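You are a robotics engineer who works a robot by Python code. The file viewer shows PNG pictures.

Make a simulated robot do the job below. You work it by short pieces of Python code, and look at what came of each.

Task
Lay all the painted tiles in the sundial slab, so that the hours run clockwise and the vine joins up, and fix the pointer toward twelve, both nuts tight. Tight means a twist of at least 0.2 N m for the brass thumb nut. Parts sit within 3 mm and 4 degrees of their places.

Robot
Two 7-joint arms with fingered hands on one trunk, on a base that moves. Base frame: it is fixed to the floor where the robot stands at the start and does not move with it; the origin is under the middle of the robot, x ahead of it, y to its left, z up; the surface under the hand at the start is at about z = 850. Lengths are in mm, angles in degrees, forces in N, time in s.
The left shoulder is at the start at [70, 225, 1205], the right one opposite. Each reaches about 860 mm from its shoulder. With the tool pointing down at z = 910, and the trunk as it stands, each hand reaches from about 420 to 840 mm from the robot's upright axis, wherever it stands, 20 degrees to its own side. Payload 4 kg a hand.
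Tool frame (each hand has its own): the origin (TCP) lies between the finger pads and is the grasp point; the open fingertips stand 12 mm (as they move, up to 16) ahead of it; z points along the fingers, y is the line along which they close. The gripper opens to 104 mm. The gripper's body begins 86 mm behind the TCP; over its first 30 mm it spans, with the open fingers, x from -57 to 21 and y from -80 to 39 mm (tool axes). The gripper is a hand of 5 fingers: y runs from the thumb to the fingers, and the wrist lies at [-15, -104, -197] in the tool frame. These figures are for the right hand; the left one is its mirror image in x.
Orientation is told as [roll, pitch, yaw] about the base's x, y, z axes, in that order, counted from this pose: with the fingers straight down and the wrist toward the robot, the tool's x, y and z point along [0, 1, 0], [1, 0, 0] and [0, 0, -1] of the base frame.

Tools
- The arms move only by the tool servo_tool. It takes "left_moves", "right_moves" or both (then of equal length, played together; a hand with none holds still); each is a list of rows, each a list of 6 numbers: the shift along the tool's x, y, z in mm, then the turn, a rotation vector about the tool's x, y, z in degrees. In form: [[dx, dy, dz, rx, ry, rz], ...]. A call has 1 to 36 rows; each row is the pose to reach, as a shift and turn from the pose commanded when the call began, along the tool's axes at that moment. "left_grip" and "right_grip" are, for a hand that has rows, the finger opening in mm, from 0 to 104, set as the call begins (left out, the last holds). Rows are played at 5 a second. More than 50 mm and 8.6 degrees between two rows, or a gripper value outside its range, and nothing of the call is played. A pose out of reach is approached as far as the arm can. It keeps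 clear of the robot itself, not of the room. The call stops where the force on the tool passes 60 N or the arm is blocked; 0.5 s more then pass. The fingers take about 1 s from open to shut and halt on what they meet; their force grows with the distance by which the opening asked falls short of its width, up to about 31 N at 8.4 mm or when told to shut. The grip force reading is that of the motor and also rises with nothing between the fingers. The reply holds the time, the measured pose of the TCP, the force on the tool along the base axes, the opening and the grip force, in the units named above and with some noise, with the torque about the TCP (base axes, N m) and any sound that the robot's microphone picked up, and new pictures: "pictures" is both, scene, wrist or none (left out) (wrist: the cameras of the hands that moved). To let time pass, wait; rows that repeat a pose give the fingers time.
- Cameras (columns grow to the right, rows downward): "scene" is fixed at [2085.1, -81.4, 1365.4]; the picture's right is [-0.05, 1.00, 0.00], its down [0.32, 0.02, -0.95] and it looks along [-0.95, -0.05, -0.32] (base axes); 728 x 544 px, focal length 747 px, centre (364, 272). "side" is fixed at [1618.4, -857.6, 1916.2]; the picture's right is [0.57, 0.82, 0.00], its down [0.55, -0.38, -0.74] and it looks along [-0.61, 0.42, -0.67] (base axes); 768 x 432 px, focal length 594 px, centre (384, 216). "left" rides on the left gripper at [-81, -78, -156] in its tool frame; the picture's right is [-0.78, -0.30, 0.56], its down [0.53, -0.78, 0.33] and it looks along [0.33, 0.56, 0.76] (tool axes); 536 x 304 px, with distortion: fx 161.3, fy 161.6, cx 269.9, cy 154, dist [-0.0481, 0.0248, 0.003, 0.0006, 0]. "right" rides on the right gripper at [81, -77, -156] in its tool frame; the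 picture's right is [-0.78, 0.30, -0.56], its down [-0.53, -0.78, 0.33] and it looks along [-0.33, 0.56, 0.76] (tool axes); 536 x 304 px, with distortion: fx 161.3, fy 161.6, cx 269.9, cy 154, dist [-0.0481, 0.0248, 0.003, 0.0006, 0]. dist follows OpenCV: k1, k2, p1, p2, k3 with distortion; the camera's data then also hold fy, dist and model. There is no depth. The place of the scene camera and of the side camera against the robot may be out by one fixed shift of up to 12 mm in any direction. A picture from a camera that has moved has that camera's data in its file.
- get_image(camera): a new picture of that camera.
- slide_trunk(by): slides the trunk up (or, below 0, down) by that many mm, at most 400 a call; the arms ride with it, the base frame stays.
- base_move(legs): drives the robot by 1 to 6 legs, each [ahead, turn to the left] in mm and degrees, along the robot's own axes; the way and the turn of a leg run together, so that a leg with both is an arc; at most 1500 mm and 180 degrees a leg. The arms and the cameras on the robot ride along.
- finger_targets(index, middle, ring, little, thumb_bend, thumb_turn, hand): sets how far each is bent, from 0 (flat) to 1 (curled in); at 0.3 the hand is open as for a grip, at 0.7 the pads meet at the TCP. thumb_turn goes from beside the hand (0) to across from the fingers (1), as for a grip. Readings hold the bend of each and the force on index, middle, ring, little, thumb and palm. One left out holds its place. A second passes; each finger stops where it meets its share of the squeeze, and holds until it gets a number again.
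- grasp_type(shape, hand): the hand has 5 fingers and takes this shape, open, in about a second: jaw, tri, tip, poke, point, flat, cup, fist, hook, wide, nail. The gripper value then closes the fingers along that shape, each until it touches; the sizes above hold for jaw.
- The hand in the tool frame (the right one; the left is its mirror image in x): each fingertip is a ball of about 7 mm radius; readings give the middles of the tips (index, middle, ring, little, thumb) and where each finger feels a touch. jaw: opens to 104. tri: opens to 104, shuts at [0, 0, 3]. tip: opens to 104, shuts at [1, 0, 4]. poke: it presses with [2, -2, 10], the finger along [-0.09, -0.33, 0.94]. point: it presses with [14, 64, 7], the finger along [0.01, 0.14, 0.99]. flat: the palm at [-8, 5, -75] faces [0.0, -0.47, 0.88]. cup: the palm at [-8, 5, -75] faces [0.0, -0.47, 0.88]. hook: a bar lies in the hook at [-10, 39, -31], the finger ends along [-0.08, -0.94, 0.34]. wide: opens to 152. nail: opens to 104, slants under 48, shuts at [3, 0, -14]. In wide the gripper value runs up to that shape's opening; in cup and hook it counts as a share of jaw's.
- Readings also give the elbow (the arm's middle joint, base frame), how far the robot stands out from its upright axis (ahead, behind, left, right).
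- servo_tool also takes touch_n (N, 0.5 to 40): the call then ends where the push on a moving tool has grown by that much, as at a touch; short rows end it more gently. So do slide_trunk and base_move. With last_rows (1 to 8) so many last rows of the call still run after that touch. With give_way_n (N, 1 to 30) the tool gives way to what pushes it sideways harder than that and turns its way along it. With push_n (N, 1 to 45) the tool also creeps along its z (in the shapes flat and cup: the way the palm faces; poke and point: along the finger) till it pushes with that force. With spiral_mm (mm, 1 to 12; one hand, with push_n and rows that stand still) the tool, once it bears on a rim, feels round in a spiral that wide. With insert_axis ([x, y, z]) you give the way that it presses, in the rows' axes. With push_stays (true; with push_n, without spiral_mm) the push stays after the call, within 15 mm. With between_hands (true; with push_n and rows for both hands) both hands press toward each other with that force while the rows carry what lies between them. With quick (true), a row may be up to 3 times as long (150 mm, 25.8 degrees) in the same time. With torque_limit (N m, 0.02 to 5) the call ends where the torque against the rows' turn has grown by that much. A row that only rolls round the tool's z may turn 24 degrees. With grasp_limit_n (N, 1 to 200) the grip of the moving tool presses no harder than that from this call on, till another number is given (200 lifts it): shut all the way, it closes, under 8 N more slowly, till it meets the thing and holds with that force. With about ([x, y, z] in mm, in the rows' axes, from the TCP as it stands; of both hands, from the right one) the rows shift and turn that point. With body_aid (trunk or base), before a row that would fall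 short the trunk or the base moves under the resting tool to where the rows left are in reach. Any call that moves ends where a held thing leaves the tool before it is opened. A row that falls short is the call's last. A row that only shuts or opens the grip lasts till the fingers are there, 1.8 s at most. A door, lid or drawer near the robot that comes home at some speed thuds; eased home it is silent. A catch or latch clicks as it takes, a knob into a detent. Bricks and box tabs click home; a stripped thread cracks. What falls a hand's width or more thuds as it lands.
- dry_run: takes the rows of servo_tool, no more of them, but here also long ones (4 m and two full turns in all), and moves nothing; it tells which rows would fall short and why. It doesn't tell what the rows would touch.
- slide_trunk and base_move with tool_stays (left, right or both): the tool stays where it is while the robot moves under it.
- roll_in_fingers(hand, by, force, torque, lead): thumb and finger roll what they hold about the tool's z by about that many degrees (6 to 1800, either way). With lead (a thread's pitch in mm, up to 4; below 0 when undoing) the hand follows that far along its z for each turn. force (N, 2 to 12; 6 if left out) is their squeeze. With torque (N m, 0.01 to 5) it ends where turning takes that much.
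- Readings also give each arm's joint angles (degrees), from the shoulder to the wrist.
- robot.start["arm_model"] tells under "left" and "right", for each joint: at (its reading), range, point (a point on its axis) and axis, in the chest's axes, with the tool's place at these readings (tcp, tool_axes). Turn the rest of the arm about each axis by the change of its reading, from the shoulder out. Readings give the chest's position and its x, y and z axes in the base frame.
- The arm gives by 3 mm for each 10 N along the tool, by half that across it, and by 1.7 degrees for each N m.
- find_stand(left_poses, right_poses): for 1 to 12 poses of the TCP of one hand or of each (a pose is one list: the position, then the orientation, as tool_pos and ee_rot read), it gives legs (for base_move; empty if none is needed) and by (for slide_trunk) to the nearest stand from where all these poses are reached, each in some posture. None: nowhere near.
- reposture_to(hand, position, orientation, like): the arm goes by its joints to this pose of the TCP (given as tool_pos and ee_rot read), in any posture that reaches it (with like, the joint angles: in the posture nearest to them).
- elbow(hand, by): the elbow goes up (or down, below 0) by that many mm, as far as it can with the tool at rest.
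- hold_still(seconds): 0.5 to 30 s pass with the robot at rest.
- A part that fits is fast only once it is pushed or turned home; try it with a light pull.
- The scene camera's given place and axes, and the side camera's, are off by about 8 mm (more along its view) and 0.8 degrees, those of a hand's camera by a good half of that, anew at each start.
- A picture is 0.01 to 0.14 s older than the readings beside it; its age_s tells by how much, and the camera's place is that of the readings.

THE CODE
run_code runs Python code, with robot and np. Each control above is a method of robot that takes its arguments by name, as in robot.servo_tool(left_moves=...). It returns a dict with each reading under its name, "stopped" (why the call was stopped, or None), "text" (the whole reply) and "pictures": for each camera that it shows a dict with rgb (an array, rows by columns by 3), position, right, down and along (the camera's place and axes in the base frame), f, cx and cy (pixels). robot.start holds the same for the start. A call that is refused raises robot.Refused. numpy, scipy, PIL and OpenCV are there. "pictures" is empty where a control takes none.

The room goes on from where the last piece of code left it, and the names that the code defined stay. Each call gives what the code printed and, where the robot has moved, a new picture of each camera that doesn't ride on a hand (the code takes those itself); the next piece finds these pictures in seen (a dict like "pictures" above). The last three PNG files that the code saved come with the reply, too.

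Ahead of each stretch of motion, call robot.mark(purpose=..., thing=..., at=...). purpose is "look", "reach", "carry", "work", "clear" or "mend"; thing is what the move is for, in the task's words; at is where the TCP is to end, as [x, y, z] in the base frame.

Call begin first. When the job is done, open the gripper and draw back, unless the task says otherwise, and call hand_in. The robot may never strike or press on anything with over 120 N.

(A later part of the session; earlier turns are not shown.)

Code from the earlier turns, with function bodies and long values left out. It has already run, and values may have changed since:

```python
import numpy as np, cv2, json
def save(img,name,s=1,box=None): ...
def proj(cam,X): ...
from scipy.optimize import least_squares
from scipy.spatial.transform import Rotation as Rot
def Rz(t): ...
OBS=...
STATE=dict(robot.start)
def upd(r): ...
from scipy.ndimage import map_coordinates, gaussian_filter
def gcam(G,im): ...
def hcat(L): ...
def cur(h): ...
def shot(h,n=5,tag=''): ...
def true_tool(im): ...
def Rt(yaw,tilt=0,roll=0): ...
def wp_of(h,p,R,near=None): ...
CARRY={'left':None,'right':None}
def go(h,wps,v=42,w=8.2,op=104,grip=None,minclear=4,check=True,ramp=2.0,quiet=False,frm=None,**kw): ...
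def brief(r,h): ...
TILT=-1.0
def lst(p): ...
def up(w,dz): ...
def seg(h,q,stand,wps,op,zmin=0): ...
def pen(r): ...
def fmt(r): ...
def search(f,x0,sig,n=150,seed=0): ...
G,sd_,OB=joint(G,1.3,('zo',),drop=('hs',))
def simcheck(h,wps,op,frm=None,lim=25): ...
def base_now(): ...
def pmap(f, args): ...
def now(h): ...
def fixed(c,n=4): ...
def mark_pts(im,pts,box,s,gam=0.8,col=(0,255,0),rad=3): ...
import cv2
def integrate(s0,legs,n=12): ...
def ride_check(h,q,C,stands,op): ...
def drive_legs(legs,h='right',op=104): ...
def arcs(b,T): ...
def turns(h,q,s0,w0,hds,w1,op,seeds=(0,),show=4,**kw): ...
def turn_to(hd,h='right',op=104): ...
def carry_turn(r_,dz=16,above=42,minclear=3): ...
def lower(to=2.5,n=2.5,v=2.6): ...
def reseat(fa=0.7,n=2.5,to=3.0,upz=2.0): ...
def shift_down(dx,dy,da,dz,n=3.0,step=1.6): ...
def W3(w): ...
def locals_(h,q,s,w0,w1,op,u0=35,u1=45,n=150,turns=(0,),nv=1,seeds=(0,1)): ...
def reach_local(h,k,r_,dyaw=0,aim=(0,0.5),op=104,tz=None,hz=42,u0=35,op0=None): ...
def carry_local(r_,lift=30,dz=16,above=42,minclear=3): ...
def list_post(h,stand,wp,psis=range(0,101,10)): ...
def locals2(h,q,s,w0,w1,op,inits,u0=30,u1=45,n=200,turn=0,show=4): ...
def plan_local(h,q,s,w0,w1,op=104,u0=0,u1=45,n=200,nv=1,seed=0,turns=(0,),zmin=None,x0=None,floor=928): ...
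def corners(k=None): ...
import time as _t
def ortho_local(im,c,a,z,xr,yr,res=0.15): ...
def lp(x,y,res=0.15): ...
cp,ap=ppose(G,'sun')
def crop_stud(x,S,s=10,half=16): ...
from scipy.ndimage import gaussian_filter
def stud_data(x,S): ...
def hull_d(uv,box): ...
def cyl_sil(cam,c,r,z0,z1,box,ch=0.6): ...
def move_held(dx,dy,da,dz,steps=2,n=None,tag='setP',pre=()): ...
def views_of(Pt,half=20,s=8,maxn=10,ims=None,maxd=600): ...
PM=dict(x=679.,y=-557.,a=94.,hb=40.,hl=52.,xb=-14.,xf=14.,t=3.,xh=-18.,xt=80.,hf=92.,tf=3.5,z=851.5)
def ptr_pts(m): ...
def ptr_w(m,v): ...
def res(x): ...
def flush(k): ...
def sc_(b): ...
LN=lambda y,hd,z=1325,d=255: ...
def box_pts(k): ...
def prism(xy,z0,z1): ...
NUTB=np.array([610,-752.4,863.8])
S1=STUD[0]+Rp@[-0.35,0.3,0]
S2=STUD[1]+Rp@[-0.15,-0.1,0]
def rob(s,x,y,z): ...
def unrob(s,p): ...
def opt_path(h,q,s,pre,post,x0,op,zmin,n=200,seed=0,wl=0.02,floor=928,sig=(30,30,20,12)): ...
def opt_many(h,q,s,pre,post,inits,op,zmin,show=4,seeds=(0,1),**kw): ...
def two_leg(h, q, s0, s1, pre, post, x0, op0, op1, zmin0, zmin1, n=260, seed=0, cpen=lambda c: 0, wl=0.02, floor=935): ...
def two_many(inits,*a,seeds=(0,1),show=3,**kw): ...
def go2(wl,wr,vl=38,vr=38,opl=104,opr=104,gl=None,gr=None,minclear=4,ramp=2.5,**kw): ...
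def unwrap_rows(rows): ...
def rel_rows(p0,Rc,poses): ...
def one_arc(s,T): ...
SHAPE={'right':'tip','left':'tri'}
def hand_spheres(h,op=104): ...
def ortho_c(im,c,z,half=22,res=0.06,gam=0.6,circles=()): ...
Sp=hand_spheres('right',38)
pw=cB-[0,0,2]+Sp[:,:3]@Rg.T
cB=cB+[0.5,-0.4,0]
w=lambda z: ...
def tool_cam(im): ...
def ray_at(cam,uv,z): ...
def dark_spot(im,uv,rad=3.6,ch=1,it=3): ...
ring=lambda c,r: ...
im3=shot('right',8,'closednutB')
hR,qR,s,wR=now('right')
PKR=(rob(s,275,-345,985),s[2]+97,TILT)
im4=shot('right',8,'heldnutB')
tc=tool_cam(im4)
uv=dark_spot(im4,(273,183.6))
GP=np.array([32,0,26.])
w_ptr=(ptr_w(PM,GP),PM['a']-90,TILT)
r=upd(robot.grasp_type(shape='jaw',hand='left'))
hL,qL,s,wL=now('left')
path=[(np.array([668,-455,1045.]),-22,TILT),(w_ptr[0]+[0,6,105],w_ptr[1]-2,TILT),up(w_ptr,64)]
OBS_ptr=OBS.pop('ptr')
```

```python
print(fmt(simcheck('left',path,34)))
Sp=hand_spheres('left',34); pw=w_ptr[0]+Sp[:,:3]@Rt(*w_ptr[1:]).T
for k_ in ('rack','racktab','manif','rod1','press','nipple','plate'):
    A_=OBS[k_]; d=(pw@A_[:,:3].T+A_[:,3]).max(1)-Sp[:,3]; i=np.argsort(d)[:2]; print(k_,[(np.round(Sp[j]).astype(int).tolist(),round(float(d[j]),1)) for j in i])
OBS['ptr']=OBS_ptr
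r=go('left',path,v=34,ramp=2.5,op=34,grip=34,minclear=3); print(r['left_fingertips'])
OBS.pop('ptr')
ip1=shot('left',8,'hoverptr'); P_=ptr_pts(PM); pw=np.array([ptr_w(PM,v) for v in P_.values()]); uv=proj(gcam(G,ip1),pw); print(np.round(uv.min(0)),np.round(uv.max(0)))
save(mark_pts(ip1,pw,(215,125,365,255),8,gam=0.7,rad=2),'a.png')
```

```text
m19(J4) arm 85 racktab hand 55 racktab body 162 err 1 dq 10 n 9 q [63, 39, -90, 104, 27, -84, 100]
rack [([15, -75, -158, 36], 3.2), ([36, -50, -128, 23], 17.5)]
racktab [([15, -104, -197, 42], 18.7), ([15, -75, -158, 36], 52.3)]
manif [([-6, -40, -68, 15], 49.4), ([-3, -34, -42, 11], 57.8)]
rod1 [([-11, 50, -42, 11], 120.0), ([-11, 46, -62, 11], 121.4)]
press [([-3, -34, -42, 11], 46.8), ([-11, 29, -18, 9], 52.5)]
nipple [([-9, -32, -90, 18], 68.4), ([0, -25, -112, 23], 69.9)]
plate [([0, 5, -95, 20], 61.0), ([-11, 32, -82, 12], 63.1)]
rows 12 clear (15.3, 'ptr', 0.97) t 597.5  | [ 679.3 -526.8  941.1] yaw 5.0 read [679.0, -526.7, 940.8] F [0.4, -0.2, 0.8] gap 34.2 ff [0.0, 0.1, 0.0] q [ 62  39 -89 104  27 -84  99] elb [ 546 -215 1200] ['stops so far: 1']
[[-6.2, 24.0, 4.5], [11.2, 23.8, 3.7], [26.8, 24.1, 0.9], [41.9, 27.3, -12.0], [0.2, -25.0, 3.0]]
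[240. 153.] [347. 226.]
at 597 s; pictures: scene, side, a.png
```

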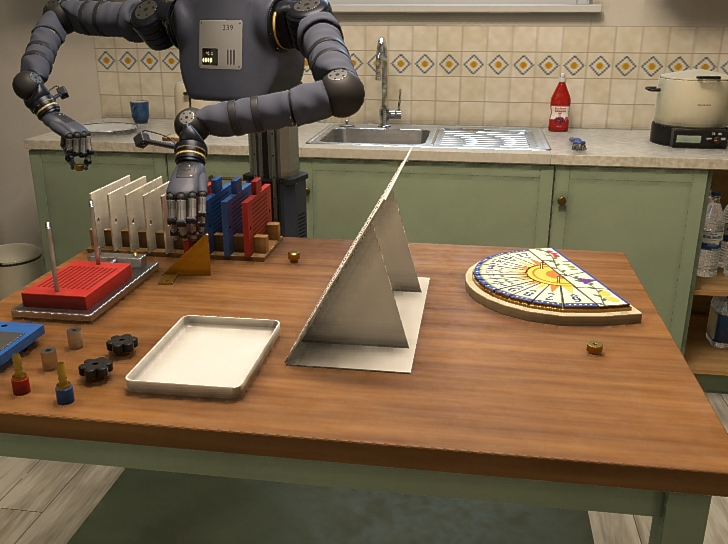

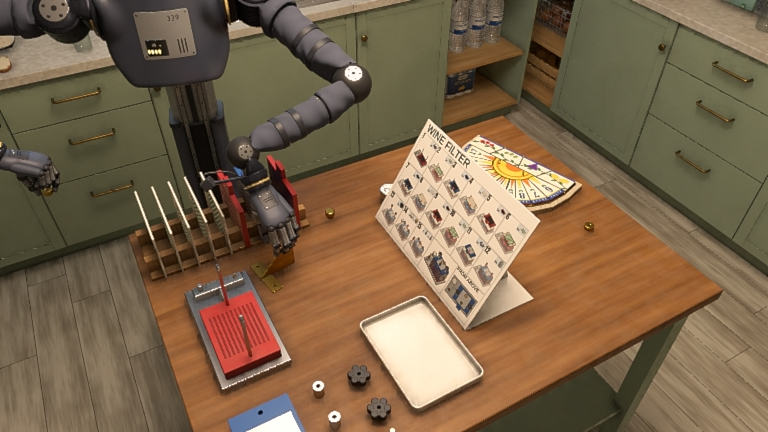

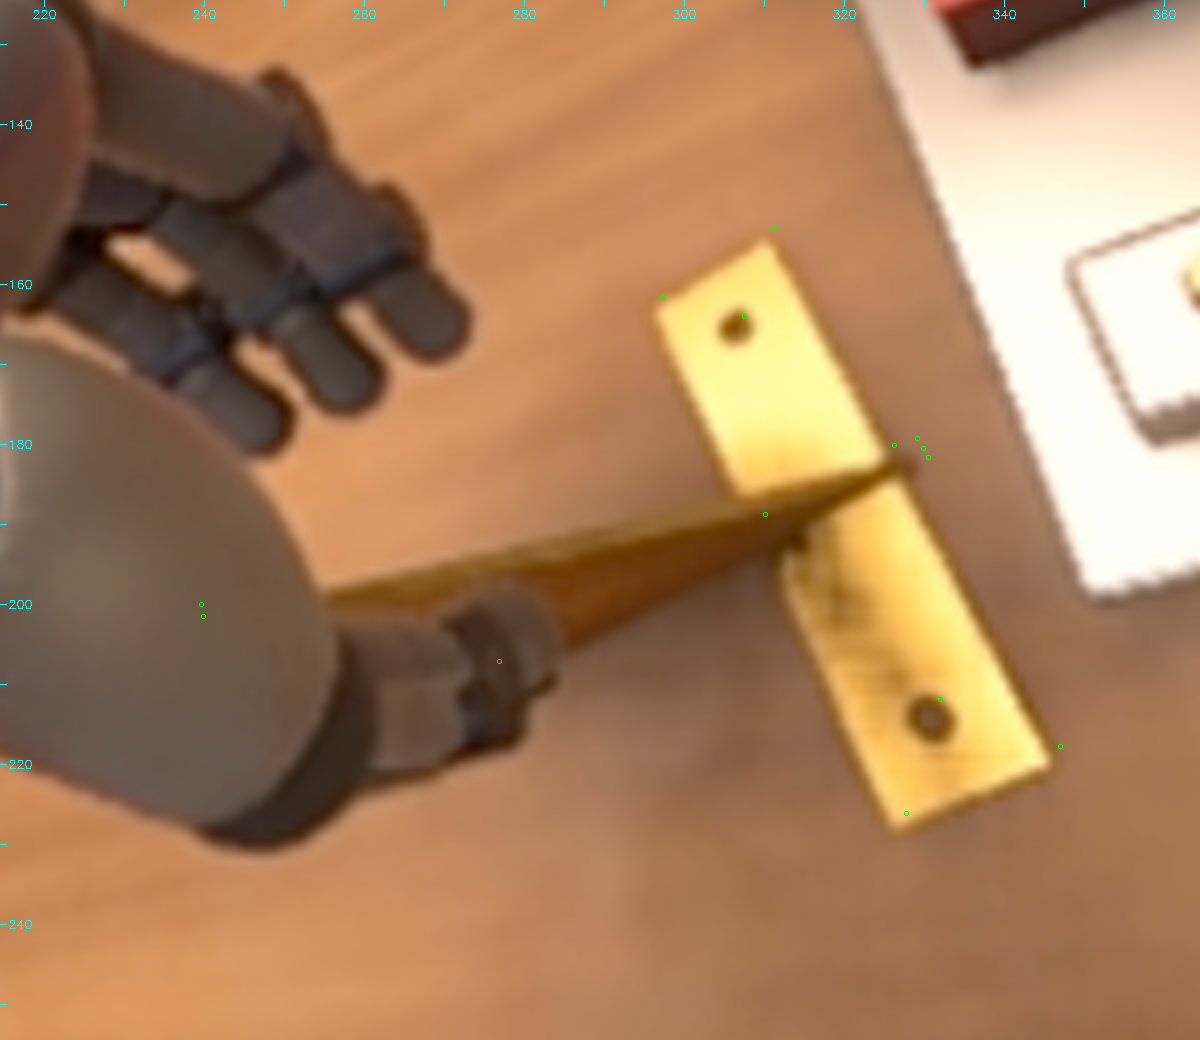

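```python
PM['hb']=40.0
def fit_ptr(im,pts,m0,free=('x','y','a','z'),sig=dict(x=9,y=9,a=5,z=1.5),wts={}):
    cam=gcam(G,im)
    def res(x):
        m=dict(m0); m.update(zip(free,x)); P_=ptr_pts(m)
        return np.r_[np.concatenate([(np.array(proj(cam,ptr_w(m,P_[n])))-uv)/(0.15 if n.startswith('hole') else 0.45) for n,uv in pts.items()]),[(v-m0[k])/sig[k] for k,v in zip(free,x)]]
    s_=least_squares(res,[m0[k] for k in free]); m=dict(m0); m.update(zip(free,s_.x)); print({k:round(float(m[k]),2) for k in free},'sd',np.round(np.sqrt(np.diag(np.linalg.inv(s_.jac.T@s_.jac))),2),'res',np.round(s_.fun,1)); return m
hN=dark_spot(ip1,(306.4,165.4),rad=3); hP=dark_spot(ip1,(330.8,214.3),rad=4); print(hN,hP)
PM1=fit_ptr(ip1,dict(holeN=hN,holeP=hP,bN=(310.2,154.4),fN=(296,163.6),bP=(345.8,220),fP=(326.2,228.3),heel=(328.3,182.8)),PM)
c=np.array([PM1['x'],PM1['y']]); O_,X_,Y_=ortho_local(ip1,c,PM1['a'],PM1['z']+PM1['t'],(-25,25),(-62,62),0.1); v=np.clip(O_,0,255).astype(np.uint8).copy()
lp=lambda x,y:(int(round((62-y)/0.1)),int(round((25-x)/0.1)))
for sg in (1,-1): cv2.circle(v,lp(0,40*sg),38,(0,255,0),1)
cv2.rectangle(v,lp(PM['xf'],PM['hl']),lp(PM['xb'],-PM['hl']),(0,255,0),1); save(v,'a.png')
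```

```text
[306.50194784 165.44249747] [330.68976728 214.4149051 ]
{'x': 679.1, 'y': -556.46, 'a': 94.63, 'z': 851.82} sd [0.21 0.21 0.19 0.7 ] res [-0.5  0.3  0.2 -0.2  0.2  0.6  0.7 -0.9 -0.7  0.4  0.1  0.1  0.8 -0.7
 -0.2  0.3 -0.   0.2]
at 597 s; pictures: a.png
```

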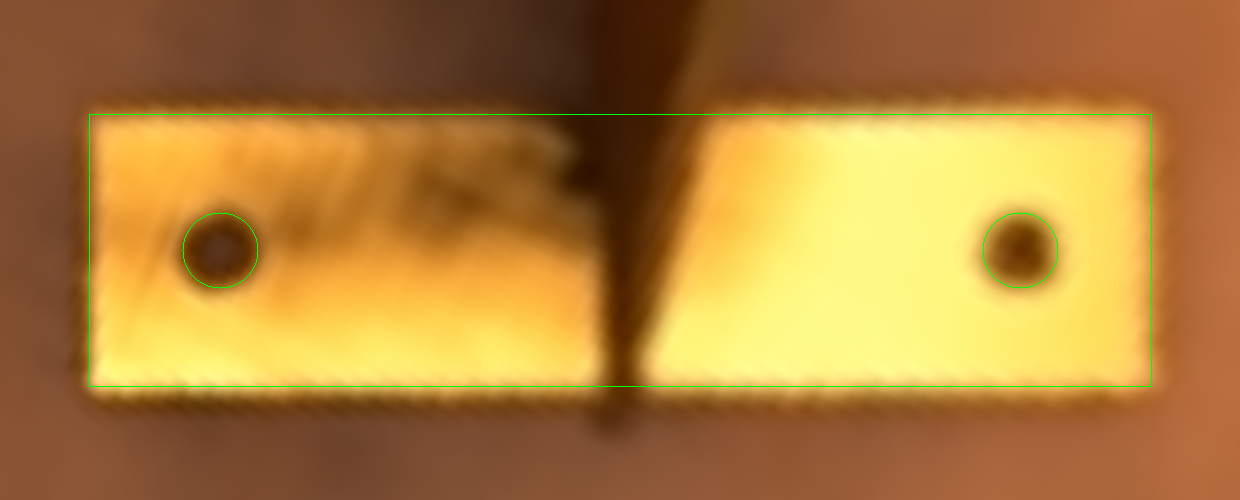

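```python
h='left'; GP=np.array([33,-0.5,31.]); yP=PM1['a']-90
g_=ptr_w(PM1,GP); r=go(h,[(g_+[0,0,35],yP,TILT),(g_,yP,TILT)],v=5,ramp=1.3,touch_n=2.5,frm=true_tool(ip1),op=34,minclear=-3,check=False)
print(r['left_touch'])
ip2=shot(h,8,'downptr'); pw=np.array([ptr_w(PM1,v) for v in ptr_pts(PM1).values()])
save(mark_pts(ip2,pw,(205,115,365,255),7,gam=0.7,rad=2),'a.png')
```

```text
rows 13 clear (8.5, 'rack', 0.88) t 600.5  | [ 675.2 -523.7  881.2] yaw 4.5 read [675.9, -524.6, 882.1] F [-0.4, 1.1, 0.0] gap 34.2 ff [0.0, 0.0, 0.0] q [ 58  36 -92  98  21 -78 102] elb [ 537 -223 1173] ['stops so far: 1']
Traceback (most recent call last):
  File "code251", line 3, in <module>
    print(r['left_touch'])
          ~^^^^^^^^^^^^^^
KeyError: 'left_touch'
at 600 s; pictures: scene, side
```

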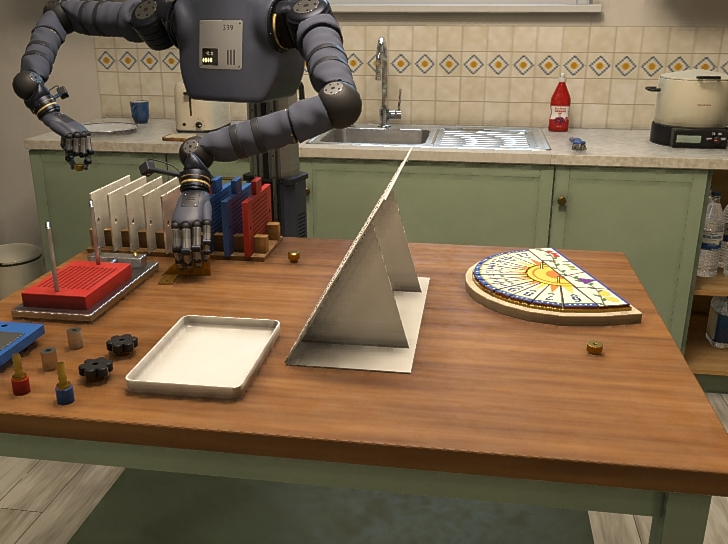

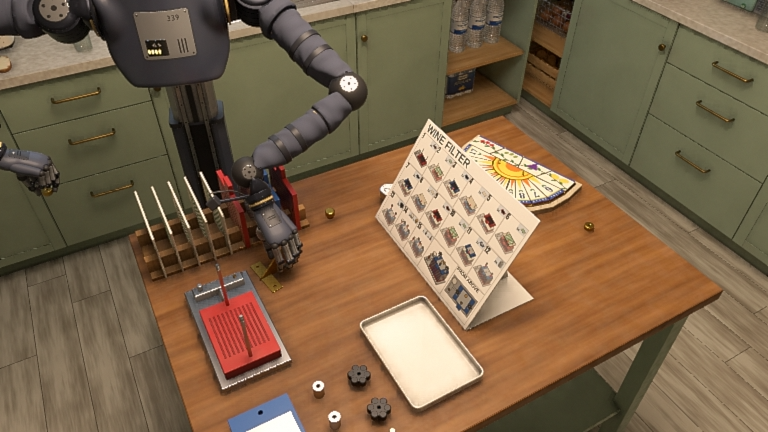

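```python
ip2=shot(h,8,'downptr'); cam=gcam(G,ip2); P_=ptr_pts(PM1); pw=np.array([ptr_w(PM1,v) for v in P_.values()])
hN=dark_spot(ip2,proj(cam,ptr_w(PM1,P_['holeN'])),rad=3.6); hP=dark_spot(ip2,proj(cam,ptr_w(PM1,P_['holeP'])),rad=5); print(hN,hP)
PM2=fit_ptr(ip2,dict(holeN=hN,holeP=hP),PM1)
def ptr_in_tool(im,m):
    p,R=true_tool(im); return R.T@(ptr_w(m,(0,0,0))-p),R.T@Rz(np.radians(m['a']))
pt,Rr=ptr_in_tool(ip2,PM2); print(np.round(pt,2),np.round(Rr,3)); print('fin at tips',np.round(pt+Rr@[27,0,27],2),np.round(pt+Rr@[60,0,27],2))
save(mark_pts(ip2,np.array([ptr_w(PM2,v) for v in P_.values()]),(205,115,365,255),7,gam=0.7,rad=2),'a.png')
```

```text
[291.1505285  149.31588084] [316.42282355 206.80026308]
{'x': 678.71, 'y': -555.64, 'a': 93.18, 'z': 849.43} sd [0.23 0.21 0.19 0.58] res [-0.3 -0.5  0.2  0.3 -0.   0.1 -0.3 -1.6]
[-32.29   0.38  31.61] [[ 1.     0.024  0.004]
 [ 0.024 -1.     0.018]
 [ 0.005 -0.018 -1.   ]]
fin at tips [-5.19  1.51  4.74] [27.81  2.29  4.9 ]
at 600 s; pictures: a.png
```

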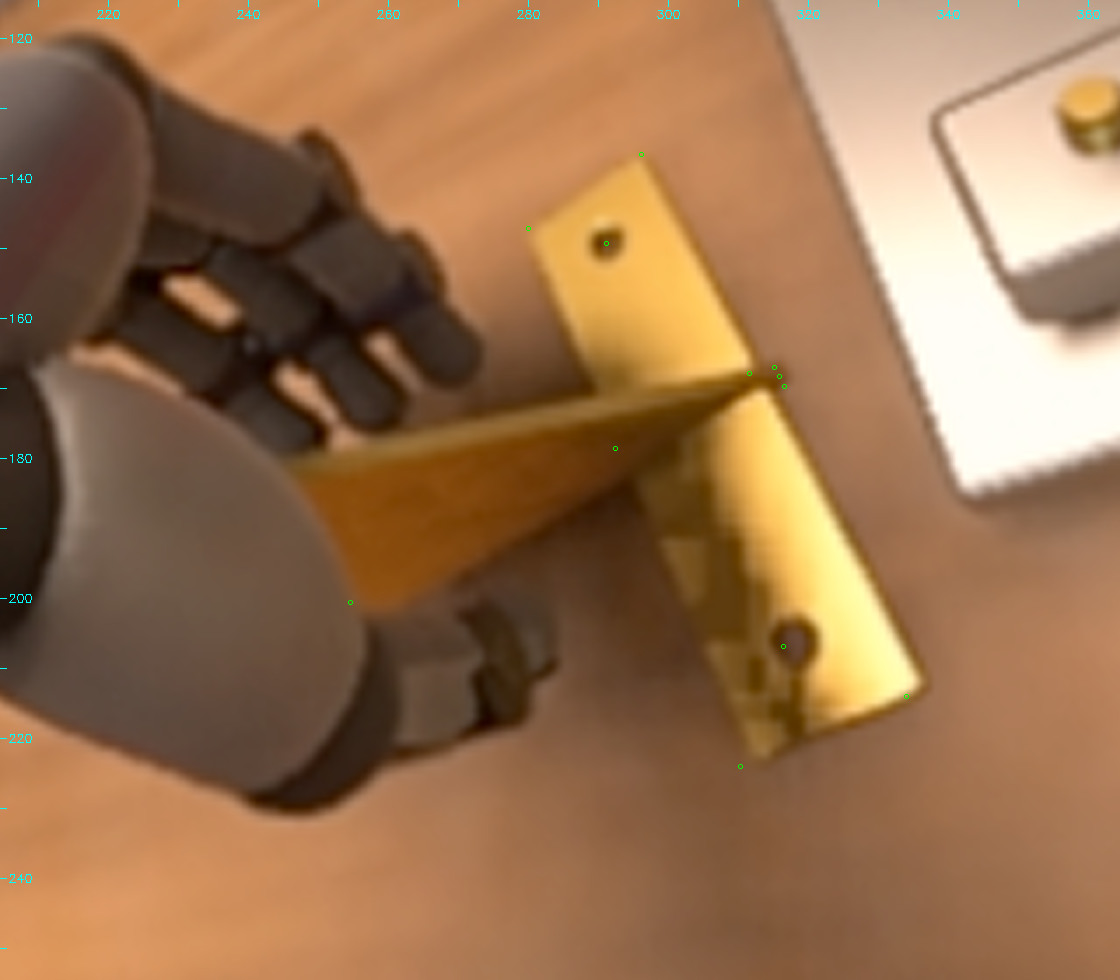

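```python
r=upd(robot.servo_tool(left_moves=[[0]*6]*2,left_grip=0,grasp_limit_n=22)); brief(r,'left'); print(r.get('left_touch'),r['left_fingertips'],r['left_finger forces'],r['left_moment'],r['right_finger forces'])
ip3=shot('left',8,'closedptr')
save(mark_pts(ip3,np.array([ptr_w(PM1,v) for v in P_.values()]),(235,125,350,235),9,gam=0.7,rad=2),'a.png')
```

```text
t 602.7  | [ 675.1 -524.   881.1] yaw 4.5 read [675.8, -524.9, 882.0] F [-0.1, -0.1, -0.8] gap 0.2 ff [13.6, 4.4, 20.2] q [ 57  36 -92  98  21 -78 102] elb [ 537 -223 1173] ['stops so far: 1']
[[-7.2, 0.9, 5.4], [9.6, 0.9, 2.5], [26.7, -0.9, -1.7], [42.2, -1.7, -12.1], [0.2, -3.0, 2.4]] [[-6.7, 5.1, 4.9], [10.0, 5.2, 3.3], [27.9, 4.7, -0.8], [42.4, 1.6, -11.4], [-0.7, -7.4, 1.5]] [13.6, 4.4, 0.4, 1.5, 20.2, 0.0] [0.02, -0.03, -0.01] [6.8, 0.0, 0.0, 0.0, 7.1, 0.1]
at 603 s; pictures: scene, side, a.png
```

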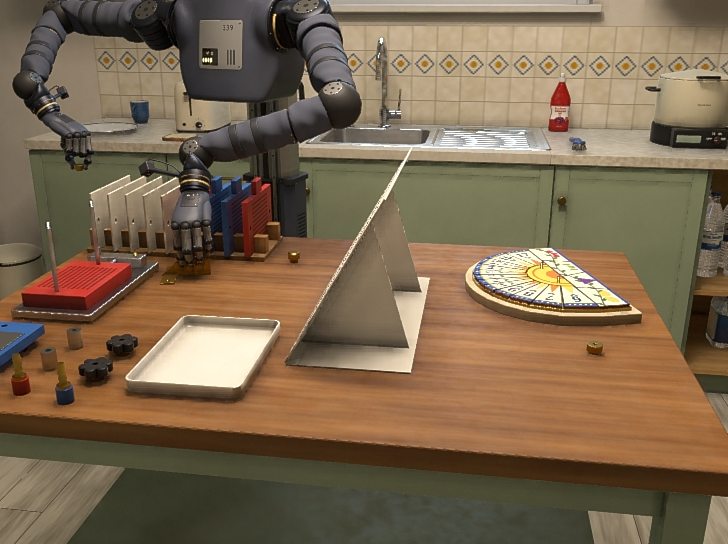

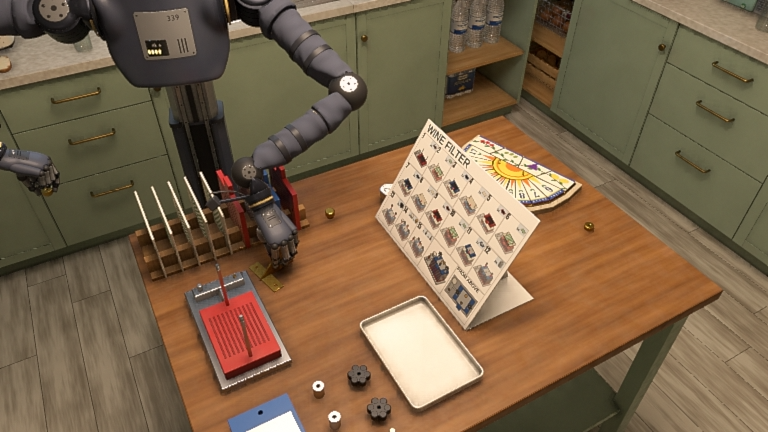

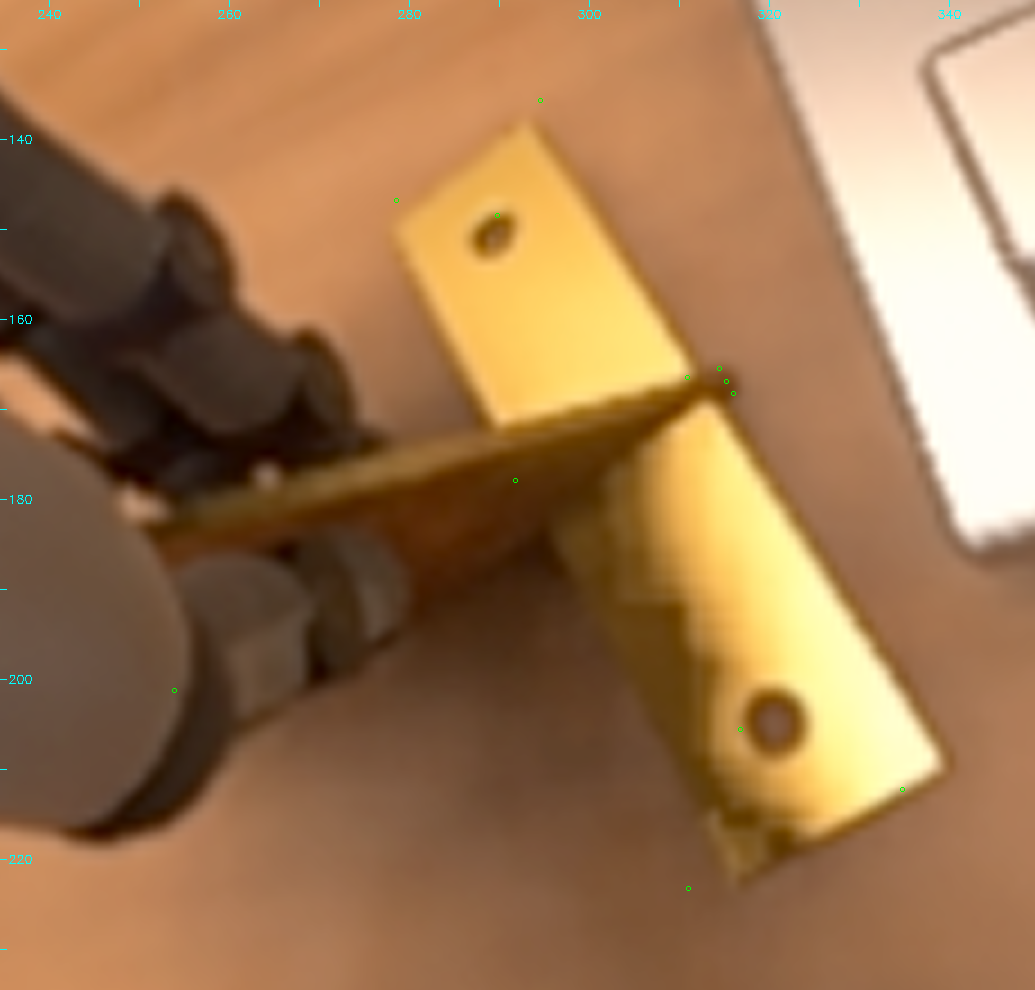

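```python
PM.update(t=2.8,xb=-13.8,xf=13.8,hl=53.1); RH=3.85
def ptr_edges(m=PM):
    E=[]  # point, tangent, weight
    def line(a,b,n,w=1): 
        a,b=np.array(a,float),np.array(b,float)
        for f in (np.arange(n)+.5)/n: E.append((a+(b-a)*f,(b-a)/np.linalg.norm(b-a),w))
    t,xb,xf,hl=m['t'],m['xb'],m['xf'],m['hl']
    for sg in (1,-1):
        line((xb,sg*7,t),(xb,sg*(hl-2),t),14); line((xb+2,sg*hl,t),(xf-2,sg*hl,t),8); line((xf,sg*(7 if sg>0 else 22),t),(xf,sg*(hl-2),t),12)
        for a in np.radians(np.arange(0,360,30)): E.append((np.array([RH*np.cos(a),sg*40+RH*np.sin(a),t]),np.array([-np.sin(a),np.cos(a),0]),1))
    k=m['hf']/(m['xt']-m['xh']); hz=lambda x:k*(x-m['xh'])
    line((-8,-m['tf']/2,hz(-8)),(42,-m['tf']/2,hz(42)),14,0.6); line((14,m['tf']/2,hz(14)),(42,m['tf']/2,hz(42)),8,0.5)
    return np.array([e[0] for e in E]),np.array([e[1] for e in E]),np.array([e[2] for e in E])
def pose_of(H,x): return H[0]+x[:3],H[1]@Rot.from_rotvec(np.radians(x[3:6])).as_matrix()
def edge_fit(im,H,EM,rngs=(3,2,1.3,1.0),sig=(2,2,1.5,3,3,4),cam=None,show=None,piv=(0,0,0),thr=4):
    cam=cam or tool_cam(im); Pm,Tm,Wm=EM; piv=np.array(piv,float); I=gaussian_filter(np.sqrt(im['rgbf'])*16,(0.5,0.5,0)); x=np.zeros(6); H=(H[0]+H[1]@piv,H[1])
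    def pr(x,P): p,R=pose_of(H,x); return np.array(proj(cam,p+(P-piv)@R.T))
    for rg in rngs:
        uv=pr(x,Pm); tt=pr(x,Pm+0.5*Tm)-uv; n=np.c_[-tt[:,1],tt[:,0]]; n/=np.linalg.norm(n,axis=1)[:,None]; ds=np.arange(-rg-0.6,rg+0.61,0.1)
        Q=uv[:,None]+ds[None,:,None]*n[:,None]; f=np.stack([map_coordinates(I[...,c],[Q[...,1],Q[...,0]],order=3,mode='nearest') for c in range(3)],-1)
        gr=np.linalg.norm(f[:,10:]-f[:,:-10],axis=-1); dd=ds[5:-5]; j=gr.argmax(1); gm=gr.max(1); ok=(j>0)&(j<len(dd)-1)&(gm>thr); tgt=uv+dd[j][:,None]*n; w=Wm*np.minimum(1,gm/25)*ok
        s_=least_squares(lambda x:np.r_[w*((pr(x,Pm)-tgt)*n).sum(1)/0.3,x/sig],x,loss='cauchy',f_scale=1.2); x=s_.x
    p,R=pose_of(H,x); r_=((pr(x,Pm)-tgt)*n).sum(1)[ok]
    print('edge fit',im['tag'],np.round(x,2),'sd',np.round(np.sqrt(np.diag(np.linalg.inv(s_.jac.T@s_.jac))),2),'n',ok.sum(),'med %.2f'%np.median(abs(r_)))
    if show:
        b=show; s=8; v=cv2.resize(np.clip(255*(im['rgbf'][b[1]:b[3],b[0]:b[2]]/255)**0.8,0,255).astype(np.uint8),None,fx=s,fy=s,interpolation=cv2.INTER_CUBIC); v0=v.copy()
        for a,c,o in zip(pr(x,Pm),tgt,ok):
            cv2.circle(v,(int((a[0]-b[0]+.5)*s),int((a[1]-b[1]+.5)*s)),2,(0,255,0),-1)
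            if o: cv2.circle(v,(int((c[0]-b[0]+.5)*s),int((c[1]-b[1]+.5)*s)),1,(255,0,0),-1)
        save(np.hstack([v0,v]),'b.png')
    return p-R@piv,R
EM=ptr_edges()
H1_=edge_fit(ip1,ptr_in_tool(ip1,PM1),EM); H2_=edge_fit(ip2,ptr_in_tool(ip2,PM1),EM)
m=dict(PM1); m['a']+=3.8; m['x']-=0.6
HP=edge_fit(ip3,ptr_in_tool(ip3,m),EM,show=(240,125,350,230))
def wpose(im,H): p,R=true_tool(im); Rw=R@H[1]; return np.round(p+R@H[0],2),np.round(Rot.from_matrix(Rw).as_euler('ZYX',degrees=True),2)
for x,H_ in ((ip1,H1_),(ip2,H2_),(ip3,HP)): print(wpose(x,H_))
print(np.round(HP[0],2))
```

```text
edge fit hoverptr [ 0.13  0.29  1.46 -0.81 -2.22  0.04] sd [0.28 0.25 1.01 0.73 1.76 0.18] n 112 med 0.10
edge fit downptr [-0.65 -1.05  1.19  1.69  0.73  0.46] sd [0.29 0.37 1.02 0.6  1.14 0.2 ] n 114 med 0.12
edge fit closedptr [-0.87 -0.3   2.19  0.96 -0.49  0.85] sd [0.27 0.34 0.99 0.62 1.22 0.17] n 106 med 0.14
(array([ 679.4 , -556.3 ,  850.36]), array([94.69, -2.22, -0.81]))
(array([ 678.13, -557.18,  850.61]), array([95.1 ,  0.73,  1.69]))
(array([ 678.31, -557.33,  849.62]), array([99.28, -0.5 ,  0.96]))
[-33.65  -0.    31.31]
at 603 s; pictures: b.png
```

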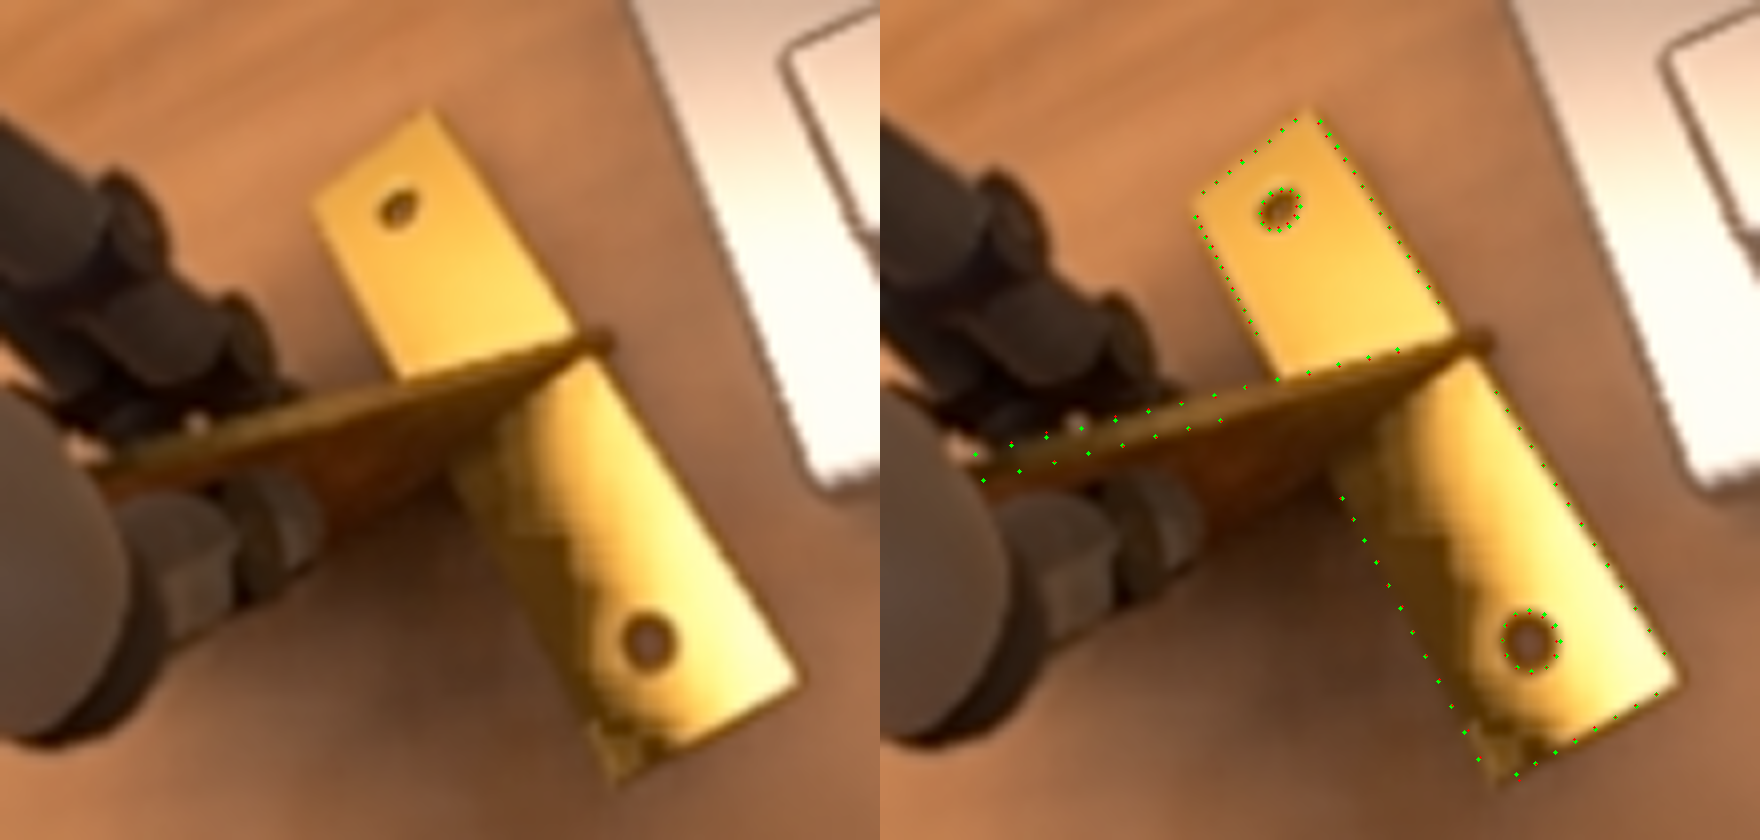

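```python
m=dict(PM1); m['a']+=4.6; m['x']-=0.7; m['y']-=0.8; m['z']=850.3
HP=edge_fit(ip3,ptr_in_tool(ip3,m),EM,sig=(2,2,0.7,0.4,0.4,4)); print(wpose(ip3,HP),np.round(HP[0],2)); HP0=HP
def set_ptr_carry(H):
    P=np.array([[x,y,1.5] for x in (-10,10) for y in (-49,-30,-10,10,30,49)]+[[x,0,3] for x in (-14,30,50,74)]+[[74,0,z] for z in (40,80)],float)
    CARRY['left']=np.c_[H[0]+P@H[1].T,np.full(len(P),4.)]
set_ptr_carry(HP)
PP=dict(PM); Smid=(S1+S2)/2; PP.update(x=Smid[0],y=Smid[1],z=880.2,a=ap)
def tool_for_ptr(H,dz,off=(0,0,0)):
    Rw=Rz(np.radians(PP['a']+off[2])); R=Rw@H[1].T; return np.array([PP['x'],PP['y'],PP['z']+dz])+Rw@[off[0],off[1],0]-R@H[0],R
w_pp=wp_of('left',*tool_for_ptr(HP,0),near=-170); print(w_pp)
hL,qL,s,wL=now('left')
def drive_to_slab(s,T):
    d=s[:2]-np.array(T[:2]); hd=np.degrees(np.arctan2(d[1],d[0])); return [[0,round(float(hd-s[2]),1)],[-round(float(np.linalg.norm(d)),1),0],[0,round(float(T[2]-hd),1)]]
def plan_ptr(T,x0,seed,n=200):
    legs=drive_to_slab(s,T); st=integrate(s,legs,8); W=(w_pp[0],w_pp[1],TILT)
    def ev(x):
        A=(np.array(x[0:3]),x[3],TILT); C0=(rob(s,*x[4:7]),s[2]+x[7],TILT); C1=(rob(T,*x[4:7]),T[2]+x[7],TILT); B=(np.array(x[8:11]),x[11],TILT)
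        p0=[wL,up(wL,45),A,C0]; p1=[C1,B,up(W,55),up(W,20)]
        q1,r1=seg('left',np.array(qL),s,p0,10,990); ac,hc,gp=ride_check('left',q1,C0,st,10); q2,r2=seg('left',q1,T,p1,10,975)
        ln=sum(np.linalg.norm(np.array(a[0])-b[0]) for p in (p0,p1) for a,b in zip(p,p[1:])); yw=sum(abs(a[1]-b[1]) for p in (p0,p1) for a,b in zip(p,p[1:]))
        return pen(r1)+pen(r2)+1.2*max(0,60-ac[0])+2*max(0,42-hc[0])+0.02*ln+0.05*yw,(p0,p1,q1,q2,r1,r2,ac,hc,gp)
    x,c=search(lambda x:ev(x)[0],np.array(x0,float),[25,25,15,12]*3,n=n,seed=seed); c,(p0,p1,q1,q2,r1,r2,ac,hc,gp)=ev(x)
    return dict(cost=c,x=x,p0=p0[1:],p1=p1[1:],T=T,legs=legs,q1=q1,q2=q2,txt='%s cost %.0f %s\n    %s\n    ride arm %.0f %s hand %.0f %s gap %s\n    %s'%(np.round(T[:3]),c,np.round(x).astype(int).tolist(),fmt(r1),*ac,*hc,gp,fmt(r2)))
jobs=[(LN(y,hd,s[3],d=266),[660,-470,1060,-15, 330,280,1095,-45, 640,140,1020,-140],sd_) for y,hd in ((170,-60),(170,-72),(190,-50)) for sd_ in (0,1)]
t0=_t.time(); RP=pmap(lambda a:plan_ptr(*a),jobs); RP.sort(key=lambda r:r['cost']); print(_t.time()-t0)
for r in RP: print(r['txt'])
```

```text
edge fit closedptr [-0.14 -0.16  0.5   0.96  0.    0.06] sd [0.13 0.2  0.51 0.35 0.37 0.13] n 111 med 0.14
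(array([ 678.25, -557.4 ,  849.8 ]), array([99.29,  0.  ,  0.96])) [-33.71  -0.06  31.13]
(array([728.65190337, 159.7328268 , 911.49572837]), np.float64(-171.8703212136456), np.float64(-1.9819383486641422), np.float64(0.3164569205753957))
29.056551694869995
[174. 170. -60.] cost 54 [654, -498, 1028, -20, 333, 286, 1072, -55, 663, 105, 1013, -142]
    m15(J4) arm 42 racktab hand 40 rack body 133 err 1 dq 13 n 11 q [76, 100, -91, 137, 96, -42, -25]
    ride arm 107 card hand 42 card gap [266. 336.]
    m17(J4) arm 167 card hand 46 card body 170 err 1 dq 12 n 8 q [71, 89, -107, 90, 126, -73, -128]
[176. 190. -50.] cost 54 [621, -509, 1049, -23, 357, 249, 1083, -68, 647, 113, 1012, -142]
    m16(J4) arm 42 racktab hand 34 rack body 122 err 1 dq 13 n 12 q [79, 89, -89, 133, 102, -49, -31]
    ride arm 118 card hand 52 card gap [266. 326.]
    m22(J4) arm 187 table hand 76 stud1 body 172 err 1 dq 11 n 7 q [67, 72, -96, 85, 122, -78, -121]
[176. 190. -50.] cost 55 [626, -487, 1065, -17, 365, 261, 1080, -58, 651, 117, 1020, -128]
    m15(J4) arm 42 racktab hand 40 rack body 127 err 1 dq 13 n 12 q [75, 91, -87, 134, 95, -45, -21]
    ride arm 115 card hand 42 card gap [266. 326.]
    m21(J4) arm 187 table hand 77 stud1 body 166 err 1 dq 12 n 9 q [66, 72, -95, 85, 121, -78, -121]
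[174. 170. -60.] cost 56 [624, -518, 1041, -40, 336, 268, 1070, -60, 657, 81, 1035, -143]
    m15(J4) arm 42 racktab hand 33 rack body 125 err 1 dq 10 n 12 q [79, 96, -94, 137, 96, -44, -26]
    ride arm 106 card hand 44 card gap [266. 336.]
    m18(J4) arm 147 card hand 40 card body 167 err 1 dq 12 n 9 q [72, 89, -108, 90, 127, -73, -128]
[174. 170. -72.] cost 57 [673, -488, 1016, -12, 308, 308, 1082, -59, 675, 96, 1018, -165]
    m15(J4) arm 42 racktab hand 45 rack body 147 err 1 dq 12 n 12 q [76, 107, -90, 137, 107, -46, -40]
    ride arm 117 card hand 50 card gap [266. 336.]
    m17(J4) arm 106 card hand 34 card body 193 err 1 dq 11 n 9 q [76, 106, -118, 93, 129, -71, -134]
[174. 170. -72.] cost 58 [640, -485, 1055, -28, 339, 306, 1097, -59, 649, 51, 1036, -141]
    m18(J4) arm 42 racktab hand 40 rack body 146 err 1 dq 13 n 12 q [79, 101, -87, 133, 107, -50, -36]
    ride arm 133 card hand 56 card gap [266. 336.]
    m19(J4) arm 108 card hand 26 card body 191 err 1 dq 7 n 10 q [80, 107, -121, 93, 127, -72, -134]
at 603 s; pictures: none, as the robot has not moved
```

```python
Tst=LN(182,-55,s[3],d=266); rp=plan_ptr(Tst,[645,-495,1050,-18, 342,258,1086,-62, 655,115,1015,-142],0,n=1); print(rp['txt'],rp['legs'])
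path=[up(wL,45),(np.array([650,-497,1048.]),-17,TILT),(rob(s,342,258,1088),s[2]-62,TILT)]
print(fmt(simcheck('left',path,10,lim=15)))
robot.mark(purpose='carry',thing='pointer',at=lst(w_pp[0]))
r=go('left',path,v=32,ramp=3,op=10,minclear=2); print(r.get('left_touch'),r['left_finger forces'],r['left_moment'])
ip4=shot('left',8,'heldptr'); HP=edge_fit(ip4,HP0,EM,sig=(2,2,1.5,2,2,3),show=(240,125,350,230)); print(np.round(HP[0],2))
```

```text
[176. 182. -55.] cost 56 [645, -495, 1050, -18, 342, 258, 1086, -62, 655, 115, 1015, -142]
    m15(J4) arm 42 racktab hand 43 rack body 126 err 1 dq 12 n 12 q [77, 94, -87, 137, 99, -47, -26]
    ride arm 121 card hand 55 card gap [266. 330.]
    m18(J4) arm 187 table hand 56 card body 161 err 1 dq 11 n 8 q [67, 81, -100, 88, 124, -75, -124] [[0, -74.7], [-680.3, 0], [0, 40.6]]
m15(J4) arm 42 racktab hand 14 rack body 128 err 1 dq 12 n 12 q [77, 94, -87, 137, 99, -47, -26]
rows 17 clear (13.1, 'rack', 0.0) t 606.5  | [ 519.9 -375.1 1089.4] yaw -82.8 read [521.8, -376.1, 1088.2] F [0.0, 0.0, -2.5] gap 0.2 ff [14.1, 3.6, 20.1] q [ 73  94 -84 136  99 -46 -27] elb [ 366    0 1333] ['stops so far: 1']
[[-8.3, 0.5, 5.0], [10.8, -0.7, 3.5], [26.9, -2.3, -1.5], [42.0, -2.6, -13.6], [0.2, -2.9, 3.2]] [14.1, 3.6, 1.1, 1.3, 20.1, 0.0] [-0.02, -0.01, -0.02]
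edge fit heldptr [ 0.85  0.69  2.4   0.26 -2.4   1.52] sd [0.25 0.3  0.88 0.55 1.22 0.15] n 111 med 0.20
[-32.86   0.63  33.53]
at 607 s; pictures: scene, side, b.png
```

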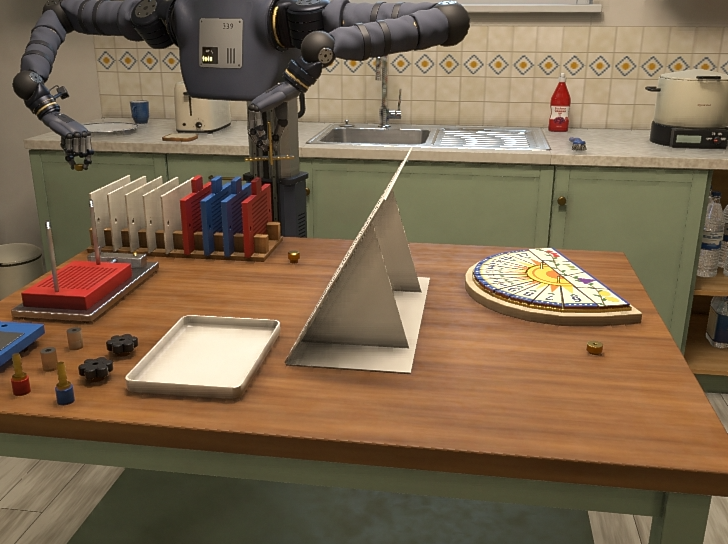

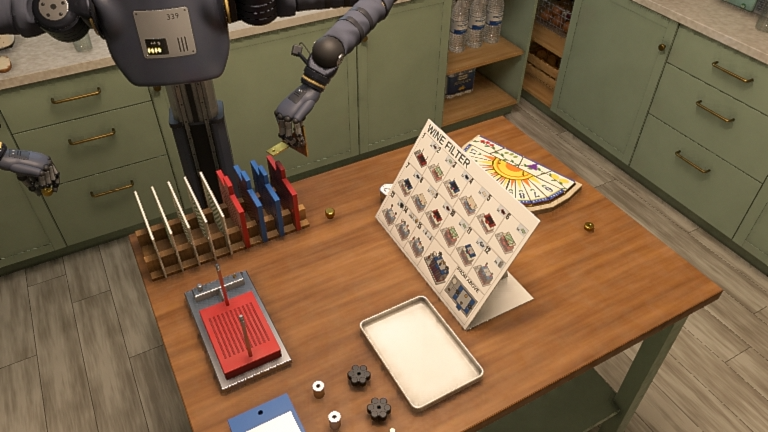

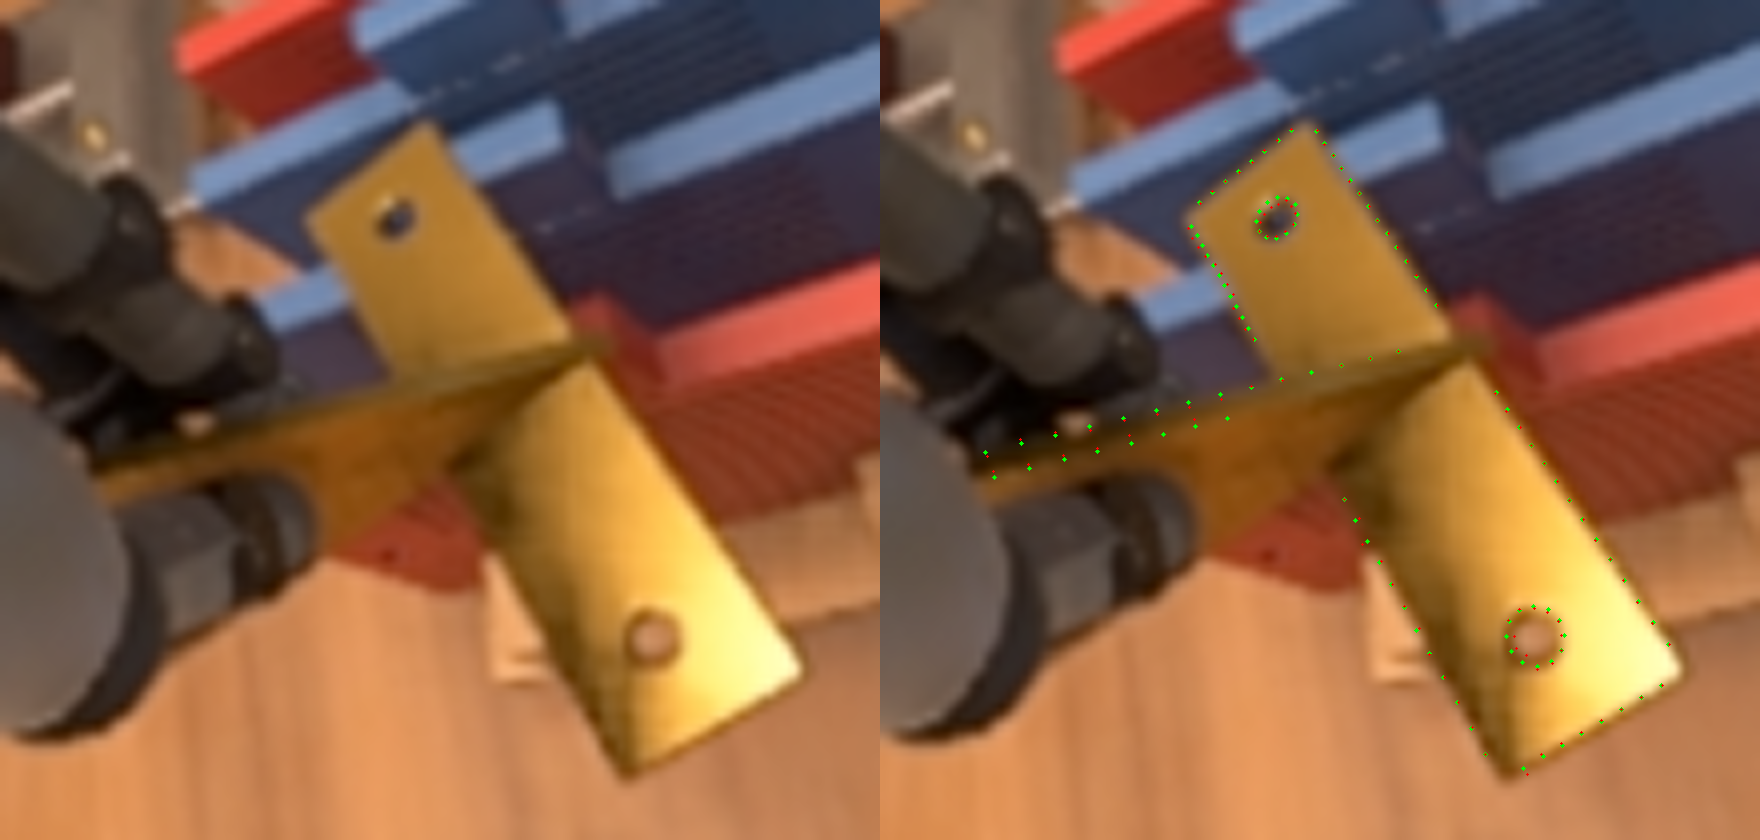

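```python
sc=fixed('scene'); sd=fixed('side'); p,R=true_tool(ip4)
def ptr_outline(H,p,R):
    P=np.array([[x,y,1.4] for x in (PM['xb'],PM['xf']) for y in (-PM['hl'],PM['hl'])]+[[PM['xh'],0,0],[PM['xt'],0,0],[PM['xt'],0,PM['hf']]]); return p+(H[0]+P@H[1].T)@R.T
pw=ptr_outline(HP,p,R); print(wpose(ip4,HP))
save(hcat([mark_pts(sc,pw,(235,105,310,175),10,gam=0.6,rad=2),mark_pts(sd,pw,(258,100,328,170),10,gam=0.6,rad=2)]),'a.png')
set_ptr_carry(HP); s=base_now(); legs=drive_to_slab(s,Tst); st=integrate(s,legs); print(legs)
for h,op in (('left',10),('right',24)): print(h,ride_check(h,np.array(STATE[h+'_joint angles']),wp_of(h,*cur(h)),st,op))
```

```text
(array([ 487.68, -380.67, 1055.65]), array([13.49, -2.51,  0.81]))
[[0, -74.7], [-680.3, 0], [0, 40.6]]
left ((np.float64(123.59144805074084), 'card'), (np.float64(57.867185601312954), 'card'), array([266., 330.]))
right ((np.float64(241.50379604541422), 'table'), (np.float64(121.37902281283277), 'rackfoot'), array([266., 330.]))
at 607 s; pictures: a.png
```

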